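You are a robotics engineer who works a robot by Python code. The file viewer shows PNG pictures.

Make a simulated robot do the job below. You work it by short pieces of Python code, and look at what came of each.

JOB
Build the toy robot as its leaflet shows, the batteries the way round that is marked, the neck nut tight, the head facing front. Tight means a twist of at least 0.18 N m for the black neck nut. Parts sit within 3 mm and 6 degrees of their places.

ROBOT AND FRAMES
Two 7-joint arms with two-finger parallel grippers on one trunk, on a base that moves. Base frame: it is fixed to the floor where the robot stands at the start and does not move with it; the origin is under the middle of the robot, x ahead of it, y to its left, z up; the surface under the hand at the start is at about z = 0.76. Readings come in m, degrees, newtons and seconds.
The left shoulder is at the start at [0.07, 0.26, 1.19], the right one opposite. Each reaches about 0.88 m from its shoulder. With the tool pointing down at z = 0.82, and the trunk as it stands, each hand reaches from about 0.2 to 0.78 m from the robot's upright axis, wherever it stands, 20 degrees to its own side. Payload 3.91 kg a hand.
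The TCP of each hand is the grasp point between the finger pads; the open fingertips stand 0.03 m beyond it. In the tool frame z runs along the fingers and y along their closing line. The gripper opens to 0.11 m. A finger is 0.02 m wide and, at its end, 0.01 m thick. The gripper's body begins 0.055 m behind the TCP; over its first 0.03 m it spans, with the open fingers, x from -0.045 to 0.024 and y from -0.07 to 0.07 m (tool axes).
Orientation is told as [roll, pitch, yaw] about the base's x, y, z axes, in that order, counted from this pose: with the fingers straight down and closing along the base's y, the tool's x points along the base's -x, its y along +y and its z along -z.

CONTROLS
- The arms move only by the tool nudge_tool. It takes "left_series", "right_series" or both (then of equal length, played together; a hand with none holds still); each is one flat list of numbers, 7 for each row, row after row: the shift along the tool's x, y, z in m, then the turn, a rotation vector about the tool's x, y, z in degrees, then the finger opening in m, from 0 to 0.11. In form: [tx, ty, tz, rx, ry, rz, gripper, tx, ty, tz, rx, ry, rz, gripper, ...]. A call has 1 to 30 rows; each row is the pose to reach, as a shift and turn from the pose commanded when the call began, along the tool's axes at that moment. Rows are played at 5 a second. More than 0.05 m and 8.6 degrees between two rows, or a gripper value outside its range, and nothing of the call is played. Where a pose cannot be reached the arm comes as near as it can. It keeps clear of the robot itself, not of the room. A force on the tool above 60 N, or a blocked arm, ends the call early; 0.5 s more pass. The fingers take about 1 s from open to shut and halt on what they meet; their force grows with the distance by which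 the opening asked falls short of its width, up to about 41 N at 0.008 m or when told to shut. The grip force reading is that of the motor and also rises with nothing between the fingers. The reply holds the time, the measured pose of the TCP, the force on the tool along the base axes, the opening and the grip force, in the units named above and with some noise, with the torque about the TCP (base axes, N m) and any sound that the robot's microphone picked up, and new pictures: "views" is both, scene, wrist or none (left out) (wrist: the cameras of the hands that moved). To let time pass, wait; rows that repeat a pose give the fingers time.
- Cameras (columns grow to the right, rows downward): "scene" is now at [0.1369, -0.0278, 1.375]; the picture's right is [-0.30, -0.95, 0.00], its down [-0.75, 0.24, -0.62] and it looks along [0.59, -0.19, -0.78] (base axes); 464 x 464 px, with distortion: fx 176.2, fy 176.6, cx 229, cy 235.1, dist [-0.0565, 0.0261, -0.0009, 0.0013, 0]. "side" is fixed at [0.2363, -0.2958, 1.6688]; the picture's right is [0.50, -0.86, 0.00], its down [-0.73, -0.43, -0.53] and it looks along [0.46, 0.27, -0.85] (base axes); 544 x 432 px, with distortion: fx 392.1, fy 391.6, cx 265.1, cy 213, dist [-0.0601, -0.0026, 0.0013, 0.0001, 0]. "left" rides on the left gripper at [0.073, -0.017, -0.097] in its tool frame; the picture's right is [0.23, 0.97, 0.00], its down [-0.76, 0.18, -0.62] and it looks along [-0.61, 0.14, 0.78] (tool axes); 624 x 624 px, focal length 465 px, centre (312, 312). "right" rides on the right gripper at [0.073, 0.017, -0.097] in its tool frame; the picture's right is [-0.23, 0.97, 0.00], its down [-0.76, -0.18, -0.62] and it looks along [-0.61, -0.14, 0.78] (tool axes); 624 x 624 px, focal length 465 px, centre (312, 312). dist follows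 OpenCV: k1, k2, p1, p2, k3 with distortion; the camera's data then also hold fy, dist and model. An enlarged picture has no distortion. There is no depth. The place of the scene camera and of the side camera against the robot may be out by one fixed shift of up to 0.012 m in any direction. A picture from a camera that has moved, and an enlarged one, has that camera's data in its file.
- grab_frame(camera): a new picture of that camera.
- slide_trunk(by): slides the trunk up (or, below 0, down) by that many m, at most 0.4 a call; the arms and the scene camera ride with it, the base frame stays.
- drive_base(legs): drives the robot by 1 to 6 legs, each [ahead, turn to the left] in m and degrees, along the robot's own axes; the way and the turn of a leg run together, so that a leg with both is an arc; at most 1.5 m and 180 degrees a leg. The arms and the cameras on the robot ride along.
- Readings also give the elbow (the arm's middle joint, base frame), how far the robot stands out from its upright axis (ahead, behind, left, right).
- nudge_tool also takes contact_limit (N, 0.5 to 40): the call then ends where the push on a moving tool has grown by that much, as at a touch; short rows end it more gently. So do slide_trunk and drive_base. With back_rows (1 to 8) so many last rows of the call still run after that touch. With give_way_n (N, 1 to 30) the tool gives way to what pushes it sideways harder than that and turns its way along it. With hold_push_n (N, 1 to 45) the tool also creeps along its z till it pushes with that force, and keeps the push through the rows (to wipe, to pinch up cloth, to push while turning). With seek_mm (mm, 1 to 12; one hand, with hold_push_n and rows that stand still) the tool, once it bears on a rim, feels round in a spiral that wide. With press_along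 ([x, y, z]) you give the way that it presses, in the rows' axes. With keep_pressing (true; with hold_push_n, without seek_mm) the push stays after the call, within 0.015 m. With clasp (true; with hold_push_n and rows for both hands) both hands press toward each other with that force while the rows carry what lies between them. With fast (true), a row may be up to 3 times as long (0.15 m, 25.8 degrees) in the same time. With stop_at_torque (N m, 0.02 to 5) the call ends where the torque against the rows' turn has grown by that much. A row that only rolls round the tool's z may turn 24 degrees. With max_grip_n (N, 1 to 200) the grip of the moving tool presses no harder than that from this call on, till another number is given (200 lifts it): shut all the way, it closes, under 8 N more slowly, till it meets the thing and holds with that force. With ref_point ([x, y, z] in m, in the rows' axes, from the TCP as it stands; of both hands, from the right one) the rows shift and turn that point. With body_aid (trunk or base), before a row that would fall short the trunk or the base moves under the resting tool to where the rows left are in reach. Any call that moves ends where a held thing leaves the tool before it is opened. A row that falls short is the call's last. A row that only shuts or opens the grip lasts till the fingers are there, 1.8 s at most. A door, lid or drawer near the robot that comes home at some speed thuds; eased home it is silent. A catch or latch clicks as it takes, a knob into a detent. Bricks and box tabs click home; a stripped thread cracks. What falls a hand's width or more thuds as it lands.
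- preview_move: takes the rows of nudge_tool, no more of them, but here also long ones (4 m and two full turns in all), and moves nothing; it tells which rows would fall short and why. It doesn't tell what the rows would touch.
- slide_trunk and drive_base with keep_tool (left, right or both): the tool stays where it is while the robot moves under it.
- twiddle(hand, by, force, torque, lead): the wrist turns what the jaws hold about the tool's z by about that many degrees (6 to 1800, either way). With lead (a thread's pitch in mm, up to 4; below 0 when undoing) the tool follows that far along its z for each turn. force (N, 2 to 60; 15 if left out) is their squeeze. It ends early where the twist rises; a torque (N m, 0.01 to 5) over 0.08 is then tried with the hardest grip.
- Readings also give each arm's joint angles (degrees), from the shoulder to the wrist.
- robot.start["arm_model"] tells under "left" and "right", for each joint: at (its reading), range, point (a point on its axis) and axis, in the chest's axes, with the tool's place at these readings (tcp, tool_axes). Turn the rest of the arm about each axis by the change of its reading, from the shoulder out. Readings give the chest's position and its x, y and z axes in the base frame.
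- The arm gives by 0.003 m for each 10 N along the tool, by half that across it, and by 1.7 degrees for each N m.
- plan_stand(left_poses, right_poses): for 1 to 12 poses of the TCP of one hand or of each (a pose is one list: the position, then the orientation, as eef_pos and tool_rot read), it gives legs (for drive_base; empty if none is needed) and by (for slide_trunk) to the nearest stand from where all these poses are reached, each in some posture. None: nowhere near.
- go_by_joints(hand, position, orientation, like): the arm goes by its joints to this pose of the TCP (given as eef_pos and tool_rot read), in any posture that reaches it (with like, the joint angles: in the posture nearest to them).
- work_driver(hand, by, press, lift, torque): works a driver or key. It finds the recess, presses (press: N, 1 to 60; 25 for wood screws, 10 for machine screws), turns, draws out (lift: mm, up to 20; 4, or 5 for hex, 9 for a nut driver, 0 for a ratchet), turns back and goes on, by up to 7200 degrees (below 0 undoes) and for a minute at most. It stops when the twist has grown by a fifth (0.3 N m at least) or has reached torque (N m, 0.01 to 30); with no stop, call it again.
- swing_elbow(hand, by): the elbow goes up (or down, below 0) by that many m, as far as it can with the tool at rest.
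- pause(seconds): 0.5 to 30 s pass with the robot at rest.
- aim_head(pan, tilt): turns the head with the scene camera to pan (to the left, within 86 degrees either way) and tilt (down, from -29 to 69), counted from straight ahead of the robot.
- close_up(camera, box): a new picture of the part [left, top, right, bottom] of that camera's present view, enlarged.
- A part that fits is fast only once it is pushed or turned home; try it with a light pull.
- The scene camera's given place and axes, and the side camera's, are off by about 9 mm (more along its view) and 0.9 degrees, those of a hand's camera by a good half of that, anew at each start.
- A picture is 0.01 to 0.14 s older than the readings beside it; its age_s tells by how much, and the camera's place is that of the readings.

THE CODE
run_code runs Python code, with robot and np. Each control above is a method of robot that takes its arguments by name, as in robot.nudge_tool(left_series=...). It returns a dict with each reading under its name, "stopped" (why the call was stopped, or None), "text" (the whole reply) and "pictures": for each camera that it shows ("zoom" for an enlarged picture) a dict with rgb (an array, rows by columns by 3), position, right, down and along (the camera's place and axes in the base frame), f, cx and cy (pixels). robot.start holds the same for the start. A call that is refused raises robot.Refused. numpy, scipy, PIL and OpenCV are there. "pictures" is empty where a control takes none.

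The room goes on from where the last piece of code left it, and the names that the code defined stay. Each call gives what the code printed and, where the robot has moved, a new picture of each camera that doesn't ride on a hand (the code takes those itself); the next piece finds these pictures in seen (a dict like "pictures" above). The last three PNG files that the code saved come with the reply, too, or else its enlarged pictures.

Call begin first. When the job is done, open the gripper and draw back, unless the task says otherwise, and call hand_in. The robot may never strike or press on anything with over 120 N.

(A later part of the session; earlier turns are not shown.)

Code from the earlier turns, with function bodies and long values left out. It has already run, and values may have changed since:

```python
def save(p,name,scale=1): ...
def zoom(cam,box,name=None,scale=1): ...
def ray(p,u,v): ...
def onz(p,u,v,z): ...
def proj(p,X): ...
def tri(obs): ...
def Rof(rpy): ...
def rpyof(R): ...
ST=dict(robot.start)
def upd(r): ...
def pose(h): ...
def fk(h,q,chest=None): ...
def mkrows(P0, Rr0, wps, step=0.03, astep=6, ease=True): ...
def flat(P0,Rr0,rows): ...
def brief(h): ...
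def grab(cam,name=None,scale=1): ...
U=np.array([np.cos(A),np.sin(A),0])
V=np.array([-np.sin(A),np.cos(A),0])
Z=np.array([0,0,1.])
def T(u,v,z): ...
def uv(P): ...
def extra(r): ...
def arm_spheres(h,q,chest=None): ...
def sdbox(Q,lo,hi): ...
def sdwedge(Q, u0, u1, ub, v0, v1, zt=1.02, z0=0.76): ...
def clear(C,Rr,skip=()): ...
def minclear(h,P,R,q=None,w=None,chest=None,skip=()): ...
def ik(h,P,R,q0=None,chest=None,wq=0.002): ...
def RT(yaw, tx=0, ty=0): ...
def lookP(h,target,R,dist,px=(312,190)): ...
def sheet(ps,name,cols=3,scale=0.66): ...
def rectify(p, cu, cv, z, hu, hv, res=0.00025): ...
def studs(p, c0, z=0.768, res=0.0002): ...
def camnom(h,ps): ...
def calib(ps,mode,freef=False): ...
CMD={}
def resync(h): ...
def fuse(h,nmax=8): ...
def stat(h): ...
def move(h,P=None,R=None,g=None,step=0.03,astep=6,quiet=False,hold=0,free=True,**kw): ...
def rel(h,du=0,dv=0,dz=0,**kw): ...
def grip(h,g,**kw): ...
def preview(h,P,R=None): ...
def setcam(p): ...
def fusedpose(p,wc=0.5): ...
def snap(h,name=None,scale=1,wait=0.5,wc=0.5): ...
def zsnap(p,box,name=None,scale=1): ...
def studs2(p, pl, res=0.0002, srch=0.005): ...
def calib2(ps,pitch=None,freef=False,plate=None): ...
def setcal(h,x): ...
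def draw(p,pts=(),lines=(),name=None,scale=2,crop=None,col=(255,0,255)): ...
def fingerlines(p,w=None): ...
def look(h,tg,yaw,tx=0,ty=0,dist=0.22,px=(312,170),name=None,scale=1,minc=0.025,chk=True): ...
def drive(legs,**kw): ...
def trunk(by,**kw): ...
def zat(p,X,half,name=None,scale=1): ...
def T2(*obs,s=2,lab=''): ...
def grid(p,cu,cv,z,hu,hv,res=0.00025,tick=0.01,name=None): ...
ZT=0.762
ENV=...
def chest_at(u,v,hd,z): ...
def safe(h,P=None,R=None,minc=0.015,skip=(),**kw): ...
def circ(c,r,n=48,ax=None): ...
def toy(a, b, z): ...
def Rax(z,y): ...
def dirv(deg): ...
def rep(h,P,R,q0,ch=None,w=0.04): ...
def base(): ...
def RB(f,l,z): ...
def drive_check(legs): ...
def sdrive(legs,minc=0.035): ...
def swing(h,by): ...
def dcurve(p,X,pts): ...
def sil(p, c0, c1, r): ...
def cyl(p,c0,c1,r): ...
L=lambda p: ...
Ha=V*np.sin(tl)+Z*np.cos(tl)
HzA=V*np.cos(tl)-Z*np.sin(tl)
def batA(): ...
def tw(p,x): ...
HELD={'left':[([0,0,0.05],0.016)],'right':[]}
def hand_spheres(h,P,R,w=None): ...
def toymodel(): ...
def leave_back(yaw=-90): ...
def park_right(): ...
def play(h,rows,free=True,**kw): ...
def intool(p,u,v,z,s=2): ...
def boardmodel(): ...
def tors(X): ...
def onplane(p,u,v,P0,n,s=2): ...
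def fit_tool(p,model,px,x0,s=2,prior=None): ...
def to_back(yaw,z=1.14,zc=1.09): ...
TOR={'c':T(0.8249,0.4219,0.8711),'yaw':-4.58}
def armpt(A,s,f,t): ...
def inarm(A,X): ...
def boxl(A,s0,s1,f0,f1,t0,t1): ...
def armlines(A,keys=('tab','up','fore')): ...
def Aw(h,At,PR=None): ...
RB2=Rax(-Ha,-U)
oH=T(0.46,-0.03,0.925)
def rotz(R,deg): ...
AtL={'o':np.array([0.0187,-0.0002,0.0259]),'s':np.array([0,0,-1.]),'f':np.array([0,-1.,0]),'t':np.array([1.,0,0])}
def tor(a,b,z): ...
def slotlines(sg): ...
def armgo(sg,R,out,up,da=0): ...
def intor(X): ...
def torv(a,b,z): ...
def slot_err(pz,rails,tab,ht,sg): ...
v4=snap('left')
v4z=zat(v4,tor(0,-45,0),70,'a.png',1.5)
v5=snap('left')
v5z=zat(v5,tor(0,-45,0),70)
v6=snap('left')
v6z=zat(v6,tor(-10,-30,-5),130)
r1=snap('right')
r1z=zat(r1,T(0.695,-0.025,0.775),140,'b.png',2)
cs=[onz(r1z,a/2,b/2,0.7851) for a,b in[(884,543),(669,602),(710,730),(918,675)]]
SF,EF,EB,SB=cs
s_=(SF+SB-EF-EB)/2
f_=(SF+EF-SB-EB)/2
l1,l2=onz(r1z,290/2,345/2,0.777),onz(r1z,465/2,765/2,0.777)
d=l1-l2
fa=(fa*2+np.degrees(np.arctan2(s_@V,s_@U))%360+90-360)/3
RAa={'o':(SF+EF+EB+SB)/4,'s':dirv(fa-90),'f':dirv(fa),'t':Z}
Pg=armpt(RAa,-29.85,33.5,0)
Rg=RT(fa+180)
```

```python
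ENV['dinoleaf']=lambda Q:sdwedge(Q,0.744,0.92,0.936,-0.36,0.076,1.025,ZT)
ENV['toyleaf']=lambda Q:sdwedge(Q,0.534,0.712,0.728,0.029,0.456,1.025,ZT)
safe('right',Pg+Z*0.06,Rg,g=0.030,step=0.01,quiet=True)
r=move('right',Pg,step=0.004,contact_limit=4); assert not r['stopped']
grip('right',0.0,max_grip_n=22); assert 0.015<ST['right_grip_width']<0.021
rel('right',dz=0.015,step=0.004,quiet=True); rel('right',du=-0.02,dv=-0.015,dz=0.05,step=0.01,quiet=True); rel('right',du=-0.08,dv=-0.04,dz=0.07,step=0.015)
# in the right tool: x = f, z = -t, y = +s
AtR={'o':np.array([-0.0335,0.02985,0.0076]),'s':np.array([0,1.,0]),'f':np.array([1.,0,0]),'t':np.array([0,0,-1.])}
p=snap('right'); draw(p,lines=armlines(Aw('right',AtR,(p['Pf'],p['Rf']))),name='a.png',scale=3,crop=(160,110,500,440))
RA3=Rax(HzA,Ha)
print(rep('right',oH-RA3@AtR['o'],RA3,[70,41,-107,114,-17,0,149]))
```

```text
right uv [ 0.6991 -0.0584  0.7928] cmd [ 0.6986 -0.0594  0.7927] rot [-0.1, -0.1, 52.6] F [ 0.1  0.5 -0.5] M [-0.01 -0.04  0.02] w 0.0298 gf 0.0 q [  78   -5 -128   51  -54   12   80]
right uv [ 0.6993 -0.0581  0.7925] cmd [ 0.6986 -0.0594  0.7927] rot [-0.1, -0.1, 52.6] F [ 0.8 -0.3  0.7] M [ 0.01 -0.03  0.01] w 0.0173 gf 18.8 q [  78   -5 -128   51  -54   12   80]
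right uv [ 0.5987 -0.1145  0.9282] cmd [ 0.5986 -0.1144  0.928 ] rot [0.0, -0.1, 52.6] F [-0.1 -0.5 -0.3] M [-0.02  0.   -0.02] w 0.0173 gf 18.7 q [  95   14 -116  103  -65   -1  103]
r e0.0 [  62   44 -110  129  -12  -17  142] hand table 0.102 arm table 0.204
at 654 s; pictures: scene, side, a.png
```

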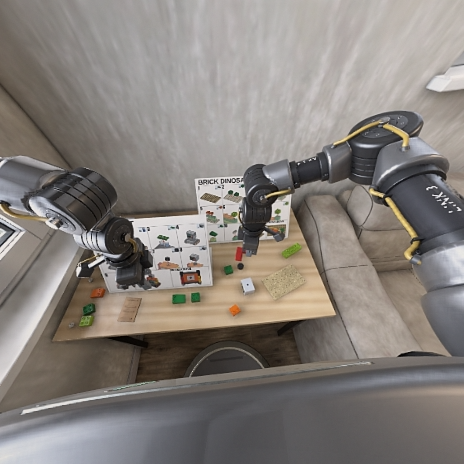

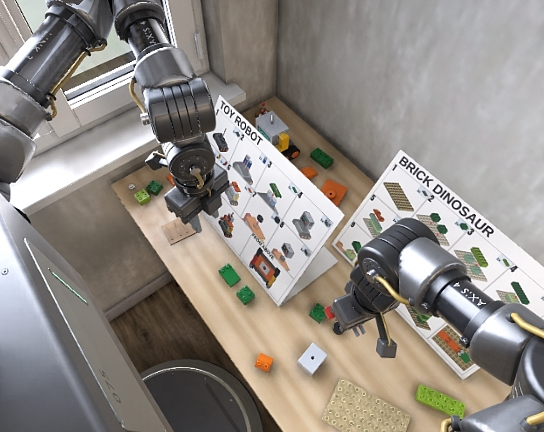

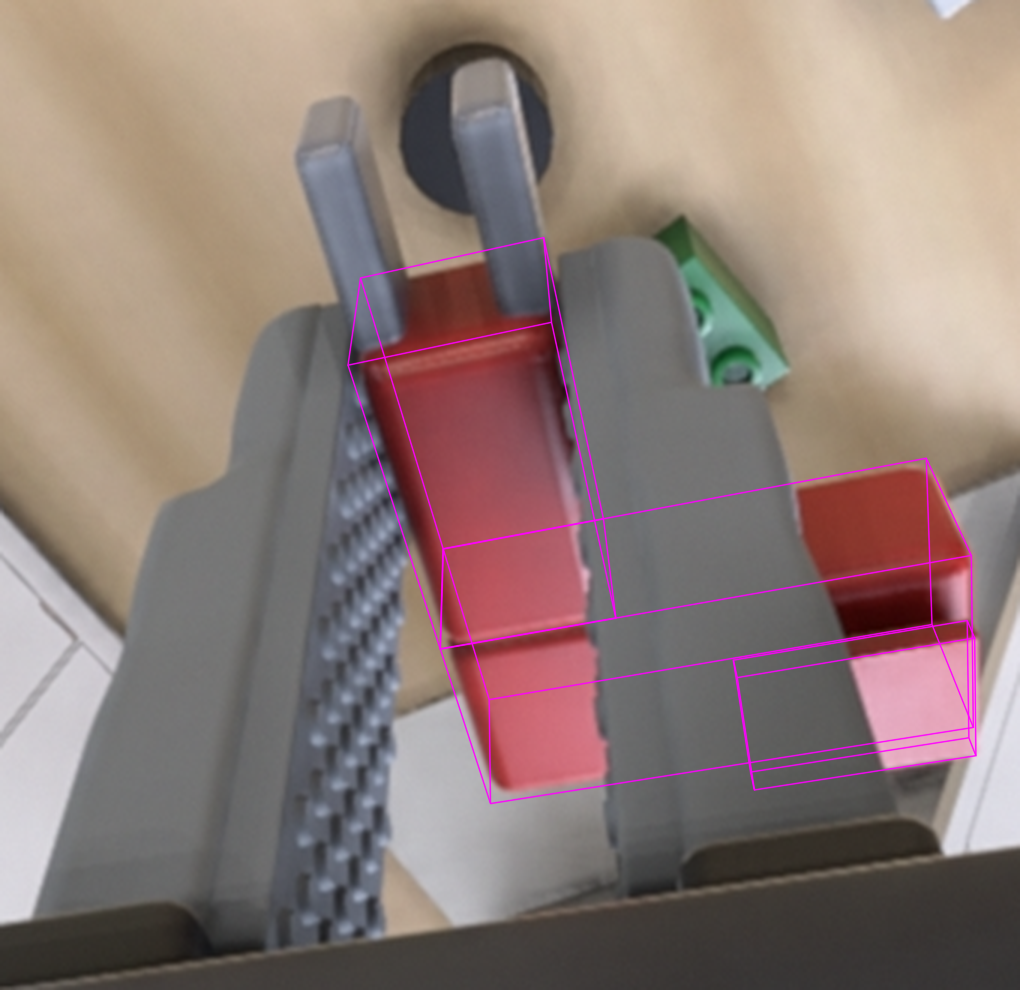

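```python
safe('right',T(0.50,-0.14,0.95),RT(30),step=0.02,quiet=True)
sdrive([[-0.035,0]])
oH=T(0.48,-0.04,0.925)
safe('right',oH-RA3@AtR['o'],RA3,step=0.02,astep=5)
A_=Aw('right',AtR); print({k:uv(v) for k,v in A_.items()})
safe('left',RB(0.40,0.17,1.0),RT(-180),g=0.032,quiet=True)
safe('left',RB(0.39,0.15,1.0),RT(-265),quiet=True)
safe('left',armpt(A_,25+40,0,-19),RB2,step=0.02,astep=5)
a4=snap('left'); a4z=zat(a4,armpt(A_,0,10,-10),130); draw(a4z,lines=armlines(A_),name='a.png',scale=1.7);
```

```text
{'lefthand': (0.163, 'toyleaf'), 'leftarm': (0.176, 'handle'), 'righthand': (0.157, 'table'), 'rightarm': (0.26, 'toyleaf')} -> 0.078 0.002 0.4
None  base uv [0.0776 0.0022] head 0.6999999999999993
right uv [ 0.4467 -0.0625  0.9055] cmd [ 0.4466 -0.0629  0.9052] rot [55.2, -0.1, -22.0] F [-0.4 -0.3 -0.7] M [-0.02 -0.01 -0.01] w 0.0173 gf 19.0 q [  59   45 -100  120  -20   -7  142]
   planned clearance (0.111, 'hand table') now hand table 0.111 arm table 0.204
{'o': array([ 0.4801, -0.0396,  0.9254]), 's': array([-0.0007,  0.5721,  0.8202]), 'f': array([-1.    , -0.    , -0.0009]), 't': array([-0.0005, -0.8202,  0.5721])}
left uv [0.4795 0.0126 0.9675] cmd [0.4799 0.013  0.9677] rot [-0.2, 35.0, 68.0] F [-0.1 -0.1 -0.3] M [-0.01  0.01  0.01] w 0.0318 gf 0.0 q [  84   24 -105  122  -42  -14  -93]
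   planned clearance (0.117, 'hand toyleaf') now hand toyleaf 0.117 arm toyleaf 0.201
at 671 s; pictures: scene, side, a.png
```

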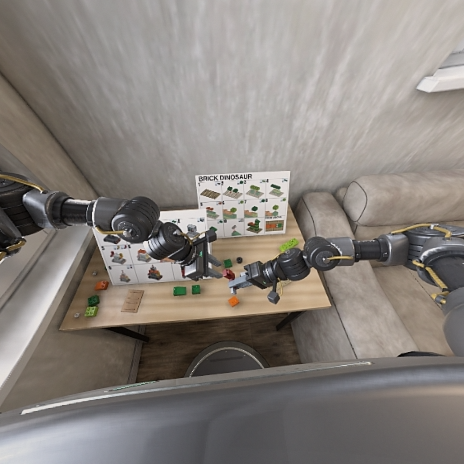

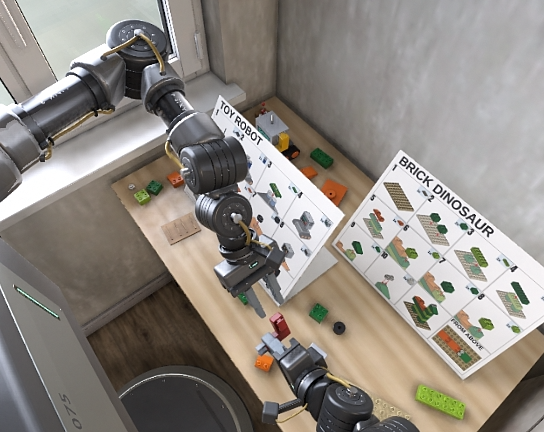

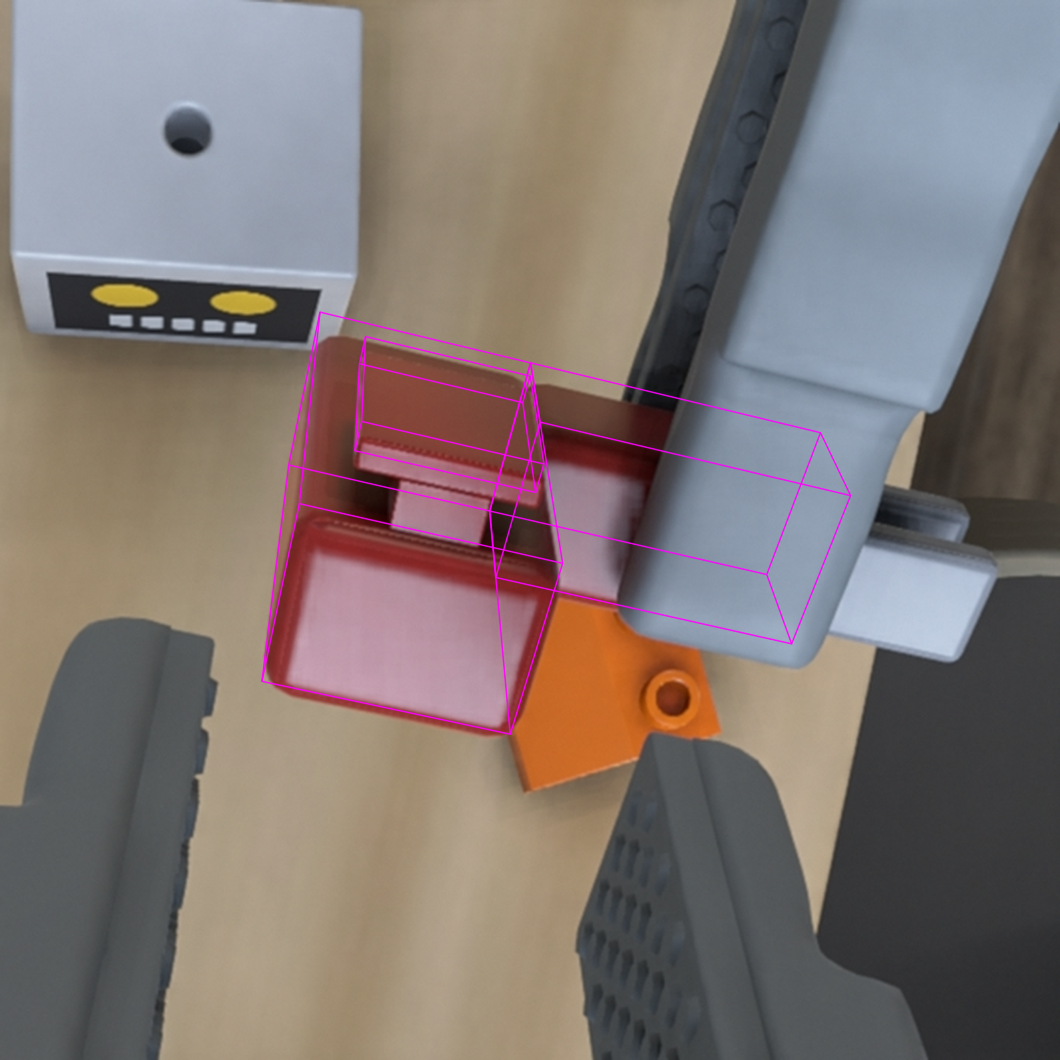

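```python
Pt=armpt(A_,25.5,0.0,-20)
r=move('left',Pt,step=0.005,contact_limit=4); assert not r['stopped']
grip('left',0.0,max_grip_n=25); assert 0.019<ST['left_grip_width']<0.0245; print(stat('right'))
grip('right',0.025)
move('right',CMD['right'][0]-HzA*0.035-U*0.003,step=0.006,quiet=True)
move('right',CMD['right'][0]-HzA*0.02,g=0.11,step=0.01,quiet=True)
AtL={'o':np.array([0.0187,-0.0002,0.0259]),'s':np.array([0,0,-1.]),'f':np.array([0,1.,0]),'t':np.array([1.,0,0])}
HELD['left']=[([0.003,y,0.052],0.012) for y in(0,0.025,0.05)]
a5=snap('left'); a5z=zsnap(a5,[200,120,460,380]); a6=snap('right'); a6z=zat(a6,armpt(A_,-5,8,-10),110)
AL=Aw('left',AtL,(a5['Pf'],a5['Rf']))
draw(a5z,lines=armlines(AL),name='a.png',scale=2);draw(a6z,lines=armlines(AL)+fingerlines(a5),name='b.png',scale=1.7);
```

```text
left uv [ 0.4786 -0.0093  0.9363] cmd [ 0.4798 -0.0088  0.9351] rot [0.0, 34.9, 67.9] F [ 0.4 -0.   0. ] M [0. 0. 0.] w 0.0318 gf 0.0 q [  80   21 -106  117  -40  -17  -96]
left uv [ 0.4804 -0.0083  0.9359] cmd [ 0.4798 -0.0088  0.9351] rot [-0.1, 34.9, 67.9] F [ 0.5 -0.2  0. ] M [-0.04 -0.05  0.03] w 0.0229 gf 23.0 q [  80   21 -106  117  -40  -17  -96]
right uv [ 0.447  -0.0624  0.9053] cmd [ 0.4466 -0.0629  0.9052] rot [55.1, 0.0, -22.0] F [-0.8 -0.9 -0.2] M [-0.    0.06  0.02] w 0.0173 gf 19.0 q [  59   44 -100  120  -20   -7  142]
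right uv [ 0.4472 -0.0623  0.9052] cmd [ 0.4466 -0.0629  0.9052] rot [55.2, 0.0, -21.9] F [0.2 0.4 0.3] M [ 0.01  0.02 -0.02] w 0.0254 gf 0.1 q [  59   44 -100  120  -20   -7  142]
at 679 s; pictures: scene, side, a.png, b.png
```

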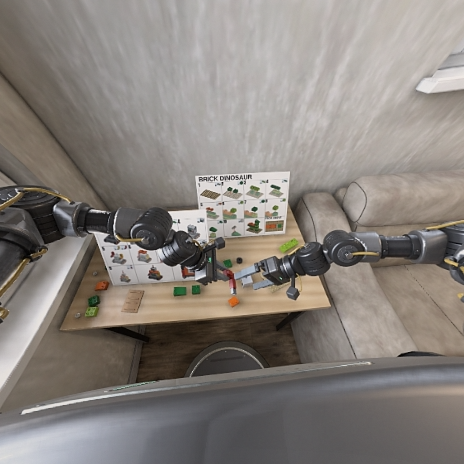

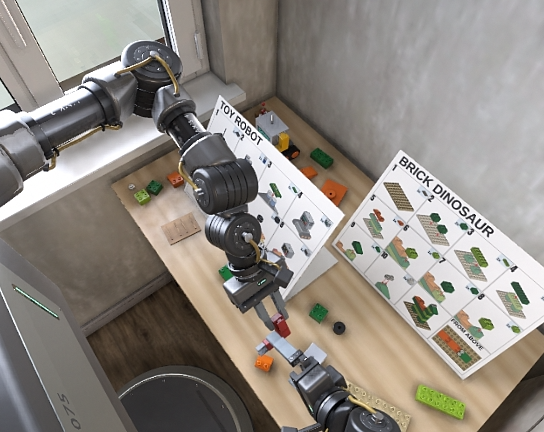

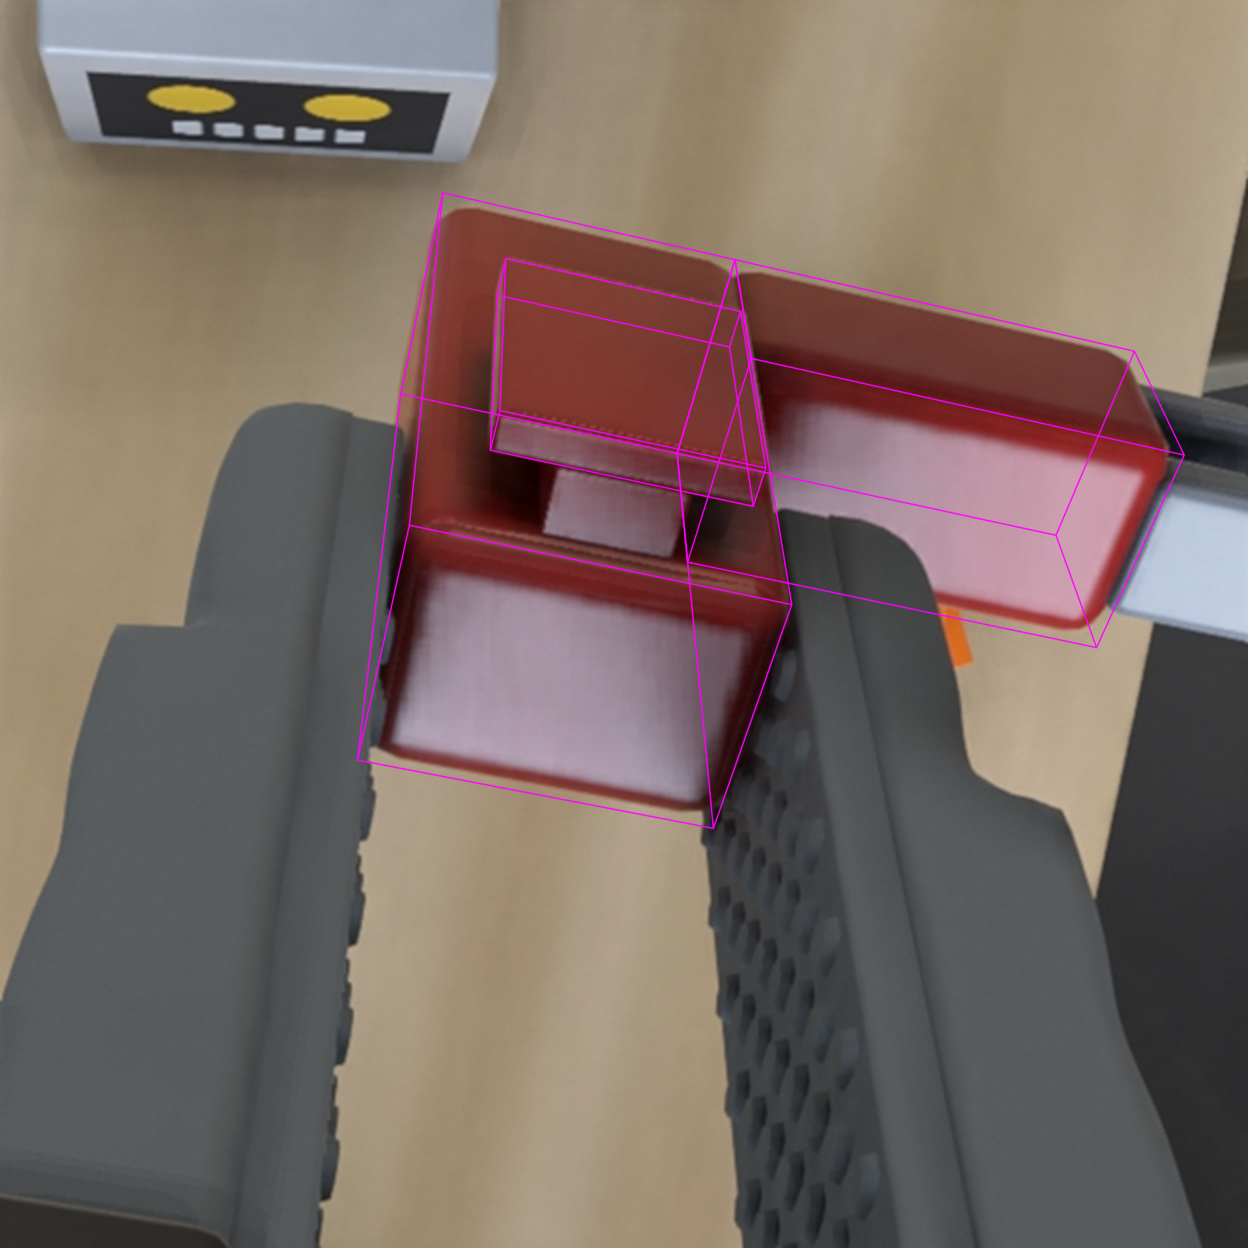

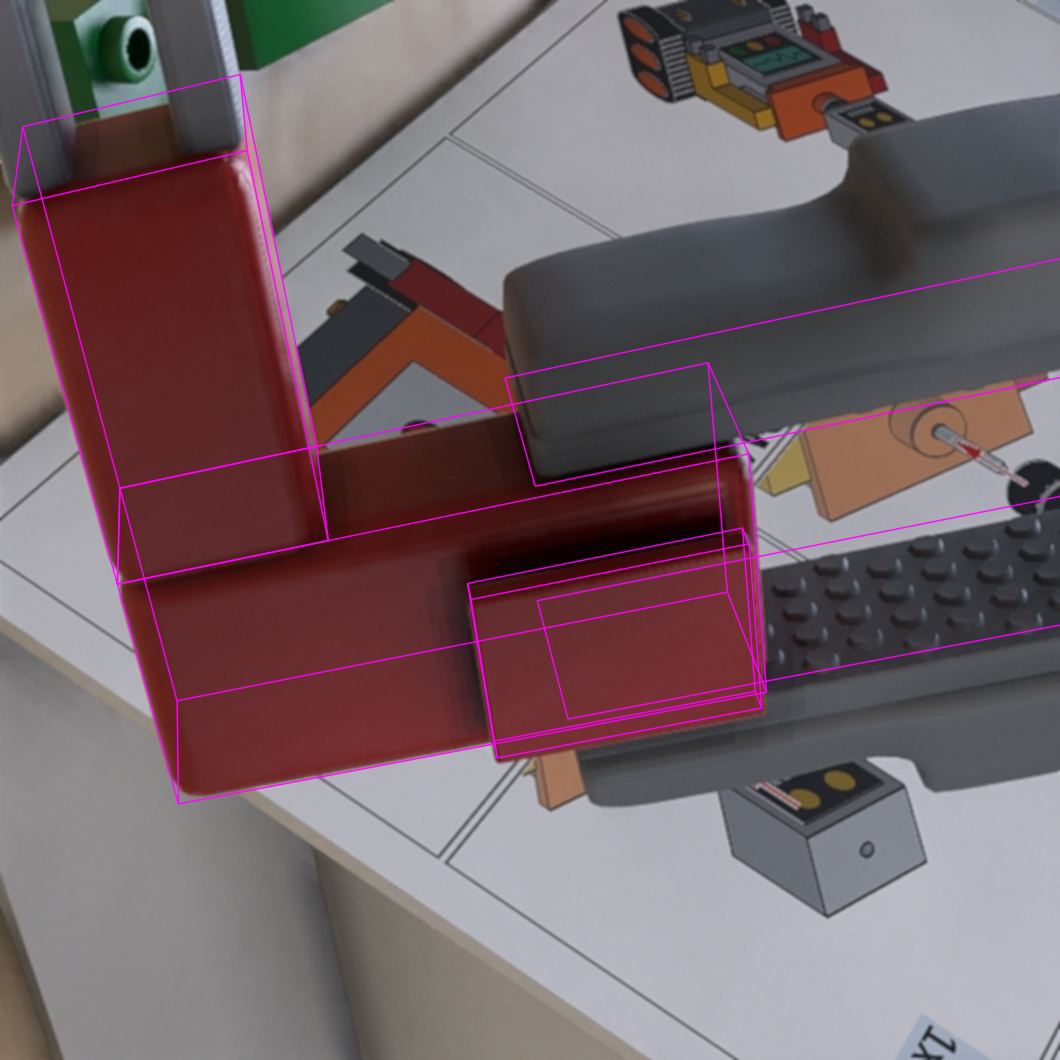

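```python
safe('right',T(0.45,-0.22,0.98),RT(30),g=0.07,quiet=True)
safe('right',RB(0.38,-0.30,1.03),RT(40),quiet=True)
safe('left',T(0.47,0.10,1.0),RT(-250),step=0.02,astep=5,quiet=True)
safe('left',T(0.48,0.12,1.05),RT(-170),step=0.02,astep=5,quiet=True)
to_back(TOR['yaw']-270,z=1.15,zc=1.11)
TOR['c']=TOR['c']+torv(-0.4,0.2,0)
Rr_=RT(TOR['yaw']-270)
safe('left',armgo(1,Rr_,6,200),Rr_,step=0.02)
safe('left',armgo(1,Rr_,6,70),Rr_,step=0.02)
move('left',armgo(1,Rr_,5,25),Rr_,step=0.01,quiet=True)
move('left',armgo(1,Rr_,3,6),Rr_,step=0.004,contact_limit=3)
move('left',armgo(1,Rr_,0.8,6),Rr_,step=0.001,contact_limit=3,quiet=True)
move('left',armgo(1,Rr_,0.8,2),Rr_,step=0.001,contact_limit=3)
v2=snap('left'); AL=Aw('left',AtL,(v2['Pf'],v2['Rf'])); v2z=zat(v2,tor(0,43,3),55); print(intor(AL['o']))
im=np.clip(v2z['rgb'].astype(float)*1.7,0,255); save(im,'a.png',2)
```

```text
None  [0.0767, -0.0297, 1.3227] [-0.834, 0.106]
{'lefthand': (0.066, 'toyleaf'), 'leftarm': (0.202, 'wall'), 'righthand': (0.198, 'dinoleaf'), 'rightarm': (0.272, 'back')} -> 0.278 0.005 0.7
None  base uv [0.2782 0.0012] head 0.3999999999999986
left uv [0.8309 0.4874 1.1074] cmd [0.83   0.4884 1.1077] rot [-0.1, 0.1, 63.5] F [ 0.7 -0.7 -0.5] M [-0.04  0.01  0.01] w 0.0229 gf 22.9 q [ 119   47 -136   82  -69   22 -153]
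   planned clearance (0.067, 'hand toyleaf') now hand wall 0.067 arm wall 0.07
left uv [0.8293 0.4892 0.9779] cmd [0.8296 0.4889 0.9778] rot [0.0, 0.1, 63.5] F [-0.3  0.2  0. ] M [0.   0.   0.04] w 0.0229 gf 22.9 q [ 100   48 -128   78  -61   13 -154]
   planned clearance (0.052, 'hand toyleaf') now hand toyleaf 0.052 arm wall 0.068
left uv [0.829  0.4862 0.9147] cmd [0.8294 0.4858 0.9139] rot [0.0, 0.1, 63.5] F [-1.4  0.5 -0.8] M [-0.01 -0.02  0.02] w 0.0229 gf 23.3 q [  91   46 -128   72  -54   12 -155]
left uv [0.8297 0.4824 0.9093] cmd [0.8293 0.4835 0.9097] rot [0.0, 0.1, 63.5] F [ 0.2 -0.1  0.5] M [-0.02 -0.01 -0.01] w 0.0229 gf 23.5 q [  91   45 -128   72  -54   11 -154]
[ 0.1075 42.5725 12.6155]
at 715 s; pictures: scene, side, a.png
```

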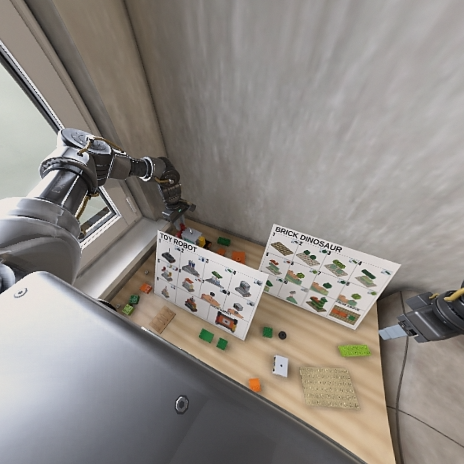

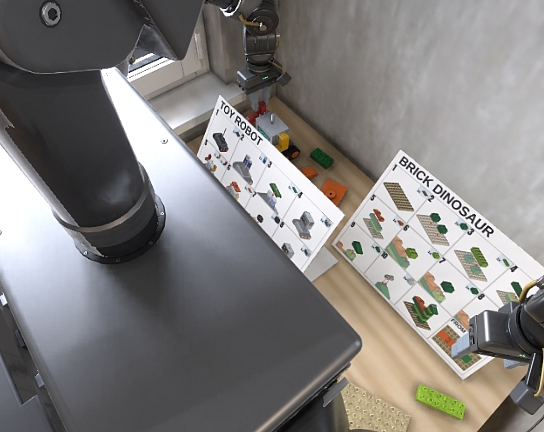

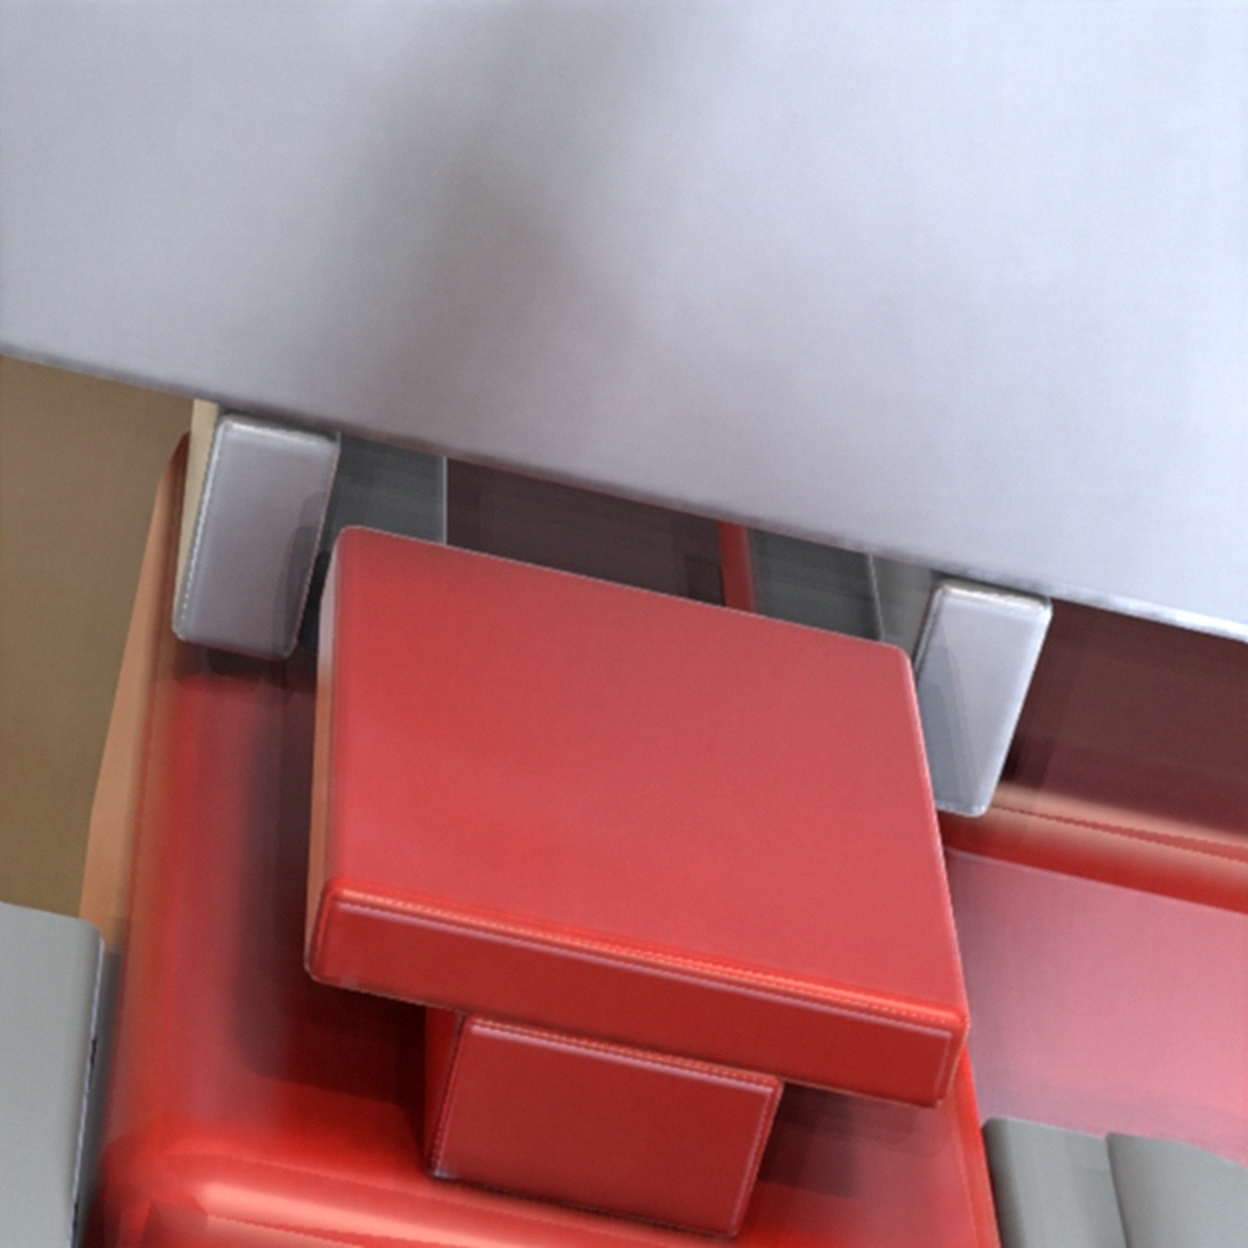

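```python
da,gap=slot_err(v2z,[(341,433),(938,571)],[(339,523),(909,648)],1.85,1)
move('left',CMD['left'][0]+torv(-da,(1.0-gap),0),step=0.001,quiet=True)
r=rel('left',dz=-0.008,step=0.0007,contact_limit=3)
v3=snap('left'); v3z=zat(v3,tor(0,43,3),55)
if not r['stopped']:
    r=rel('left',dz=-0.023,step=0.001,contact_limit=5)
v4=snap('left'); v4z=zat(v4,tor(0,45,0),70); sheet([v3z,v4z],'a.png',2,1.2); print(intor(Aw('left',AtL,(v4['Pf'],v4['Rf']))['o']))
```

```text
rails [[ 8.37 40.75  0.  ]
 [-8.38 40.79  0.  ]] 
tab [[ 8.01 42.47  1.85]
 [-7.88 42.36  1.85]]
off a 0.07 gap to wall 1.64
left uv [0.8295 0.4835 0.902 ] cmd [0.8293 0.483  0.9018] rot [0.0, 0.1, 63.5] F [0.  0.  0.5] M [0.01 0.01 0.03] w 0.0229 gf 23.0 q [  90   45 -128   72  -53   11 -154]
  >> stopped in row 23 (left hand): the force on the tool changed by as much as was asked; the commanded pose now lies on the row's line, as far along as the tool got
left uv [0.8298 0.4824 0.8833] cmd [0.8293 0.483  0.8833] rot [-0.1, 0.1, 63.5] F [0.  0.  0.5] M [ 0.02 -0.02 -0.02] w 0.0229 gf 22.6 q [  87   44 -128   69  -51   11 -155]
[ -0.3704  42.6359 -13.3284]
at 725 s; pictures: scene, side, a.png
```

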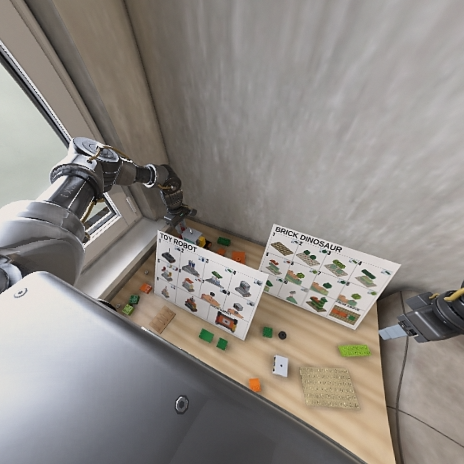

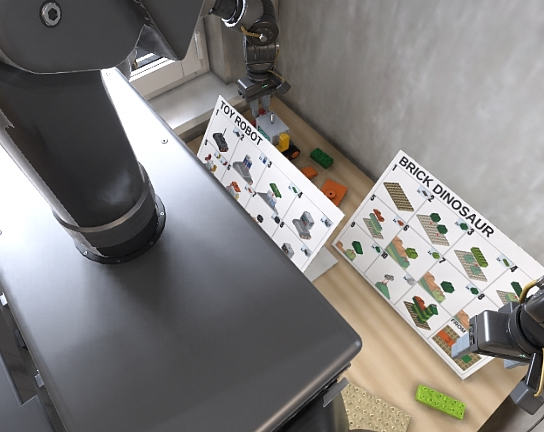

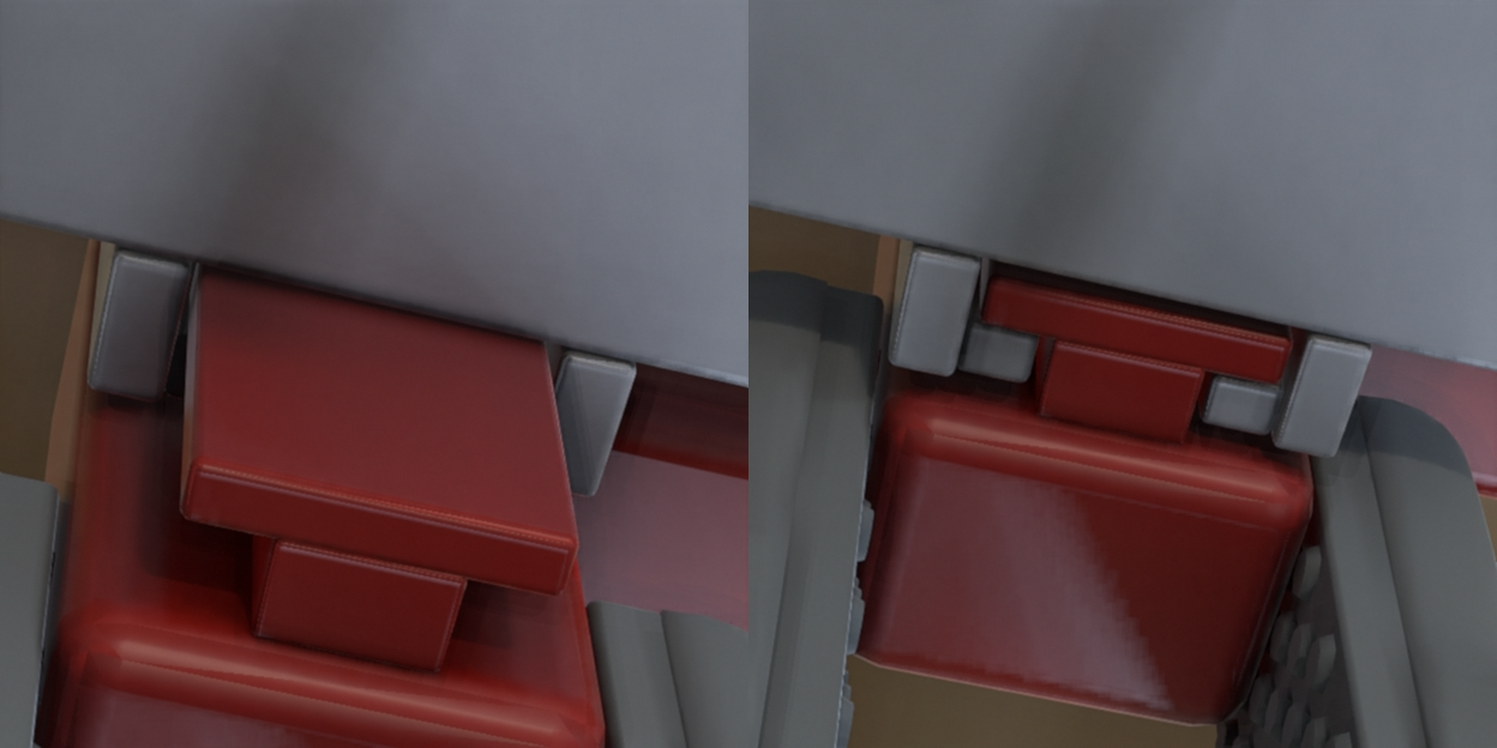

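```python
grip('left',0.035); HELD['left']=[]
rel('left',dz=0.08,step=0.01,quiet=True)
safe('left',tor(0,-10,125),Rr_,g=0.10,quiet=True); w_=snap('left','a.png',1.6)
safe('left',T(0.835,0.38,1.08),quiet=True)
safe('left',T(0.835,0.33,1.08),RT(-170),quiet=True)
safe('left',T(0.83,0.24,1.08),RT(-90),quiet=True)
safe('left',T(0.835,0.23,0.90),RT(-90)); o1=snap('left'); o1z=zat(o1,T(0.843,0.186,0.77),160,'b.png',2)
```

```text
left uv [0.8291 0.4835 0.8827] cmd [0.8293 0.483  0.8833] rot [-0.1, 0.2, 63.5] F [-0.1  0.2 -0.3] M [ 0.01 -0.06 -0.03] w 0.0352 gf 0.0 q [  87   44 -128   69  -51   11 -155]
left uv [0.8348 0.2304 0.8994] cmd [0.835  0.23   0.8999] rot [0.0, 0.1, -112.5] F [ 0.1 -0.3 -0.8] M [0. 0. 0.] w 0.1002 gf 0.2 q [  88   22 -121   82  -58    2   61]
   planned clearance (0.047, 'hand toyleaf') now hand toyleaf 0.047 arm toyleaf 0.091
at 740 s; pictures: scene, side, a.png, b.png
```

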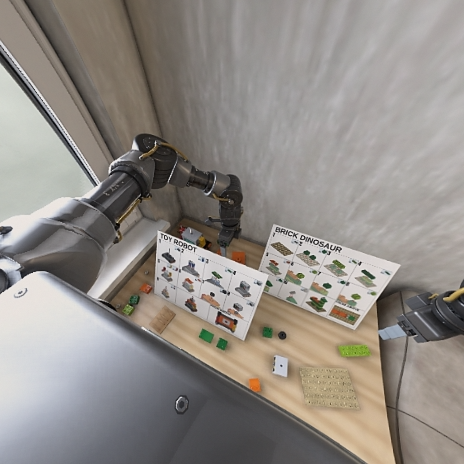

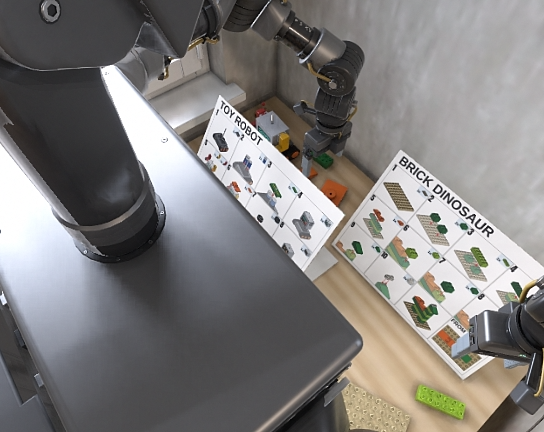

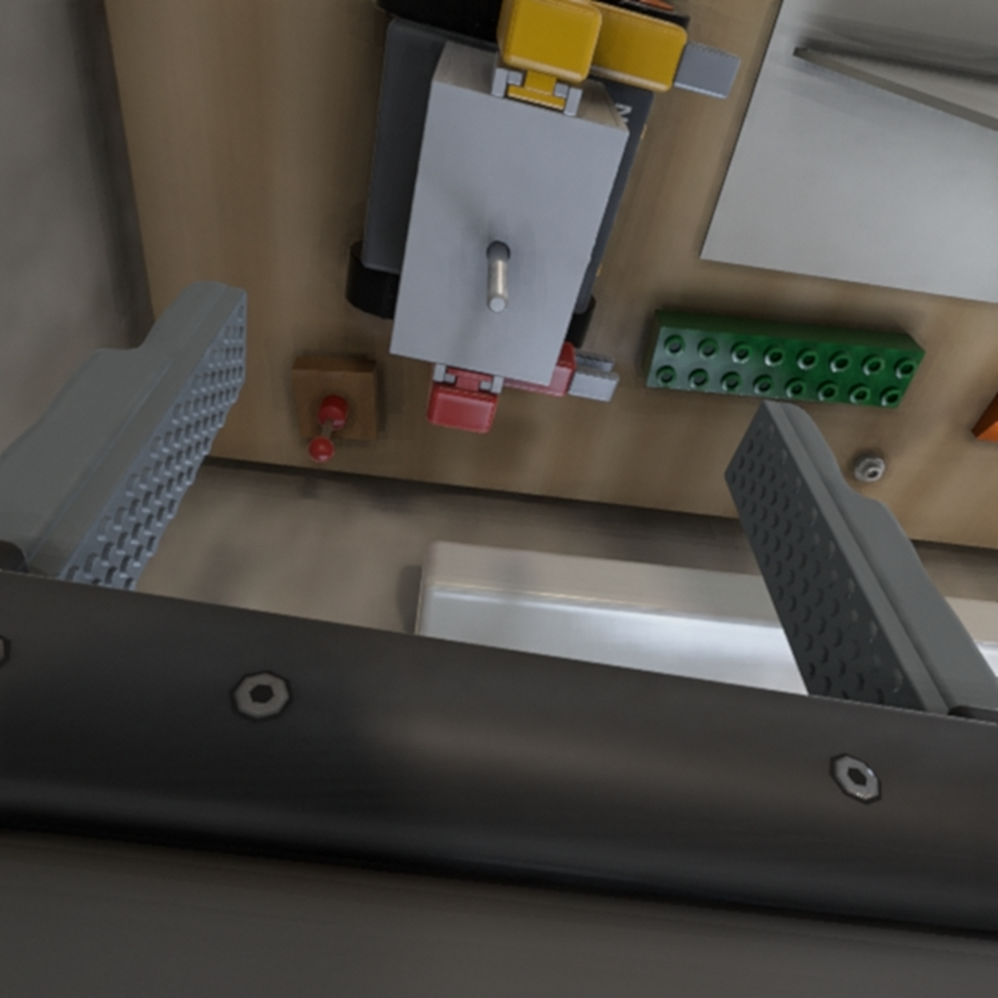

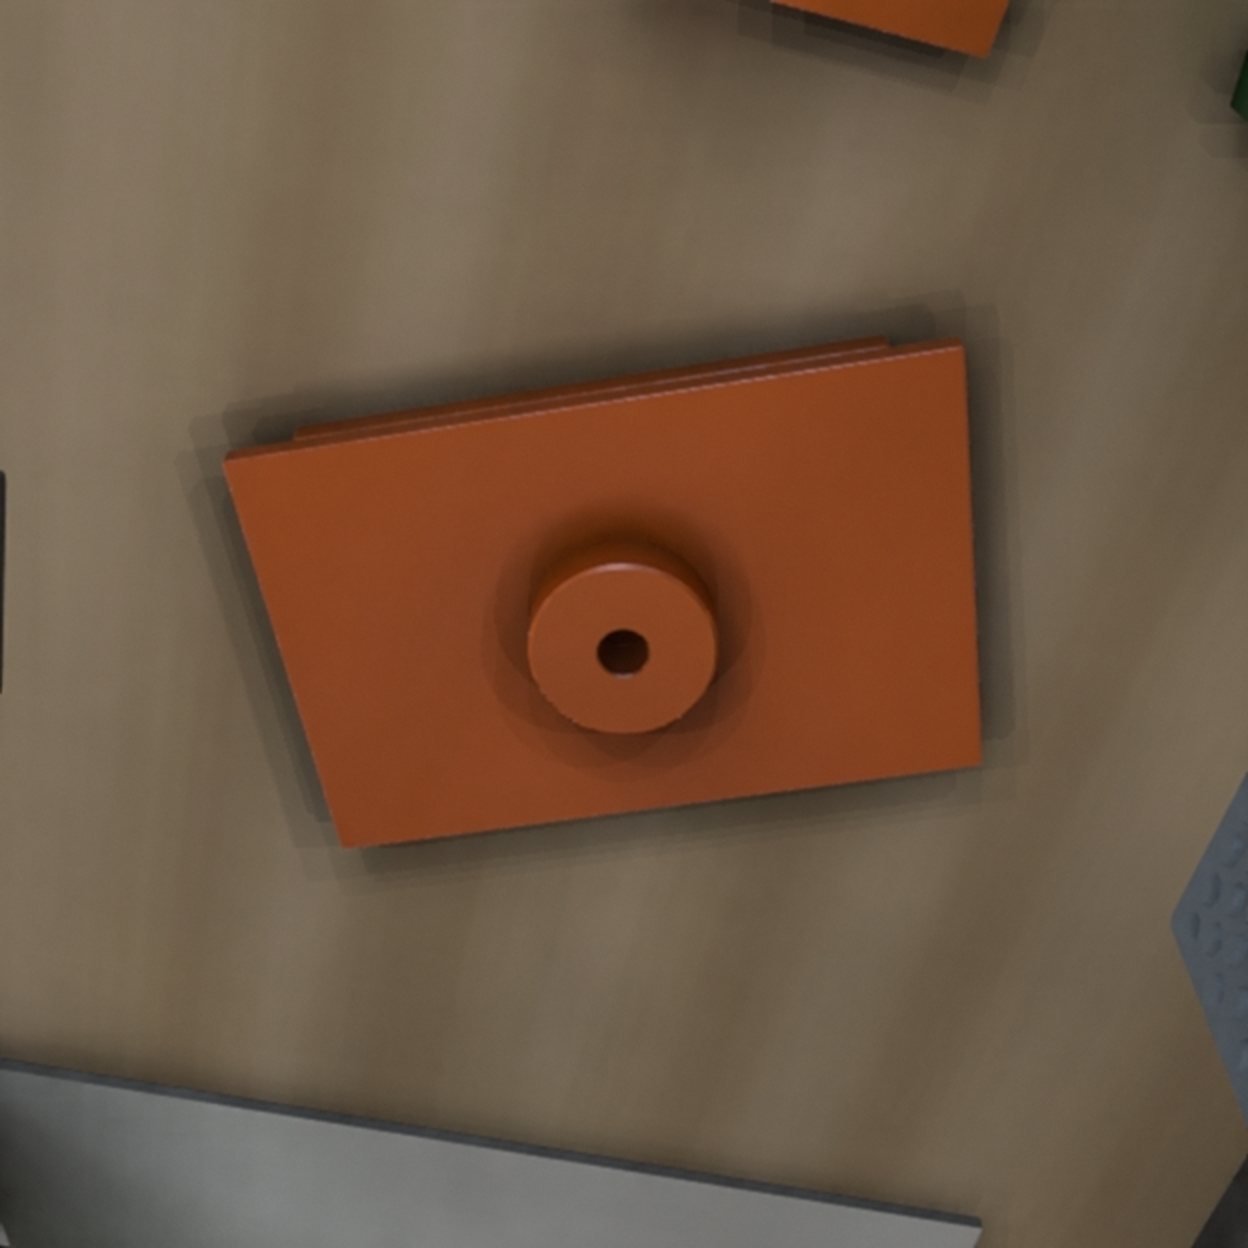

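```python
safe('left',T(0.835,0.20,0.91),RT(-158.4),g=0.078,quiet=True)
safe('left',T(0.845,0.187,0.865),quiet=True); o2=snap('left'); o2z=zat(o2,T(0.843,0.186,0.77),170,'a.png',2); print(stat('left'))
```

```text
left uv [0.8432 0.1866 0.8644] cmd [0.8447 0.187  0.865 ] rot [0.0, -0.2, 179.7] F [ 0.3  0.1 -0.3] M [ 0.   -0.03 -0.02] w 0.078 gf 0.1 q [  86   13 -128   75  -51    6   -4]
at 745 s; pictures: scene, side, a.png
```

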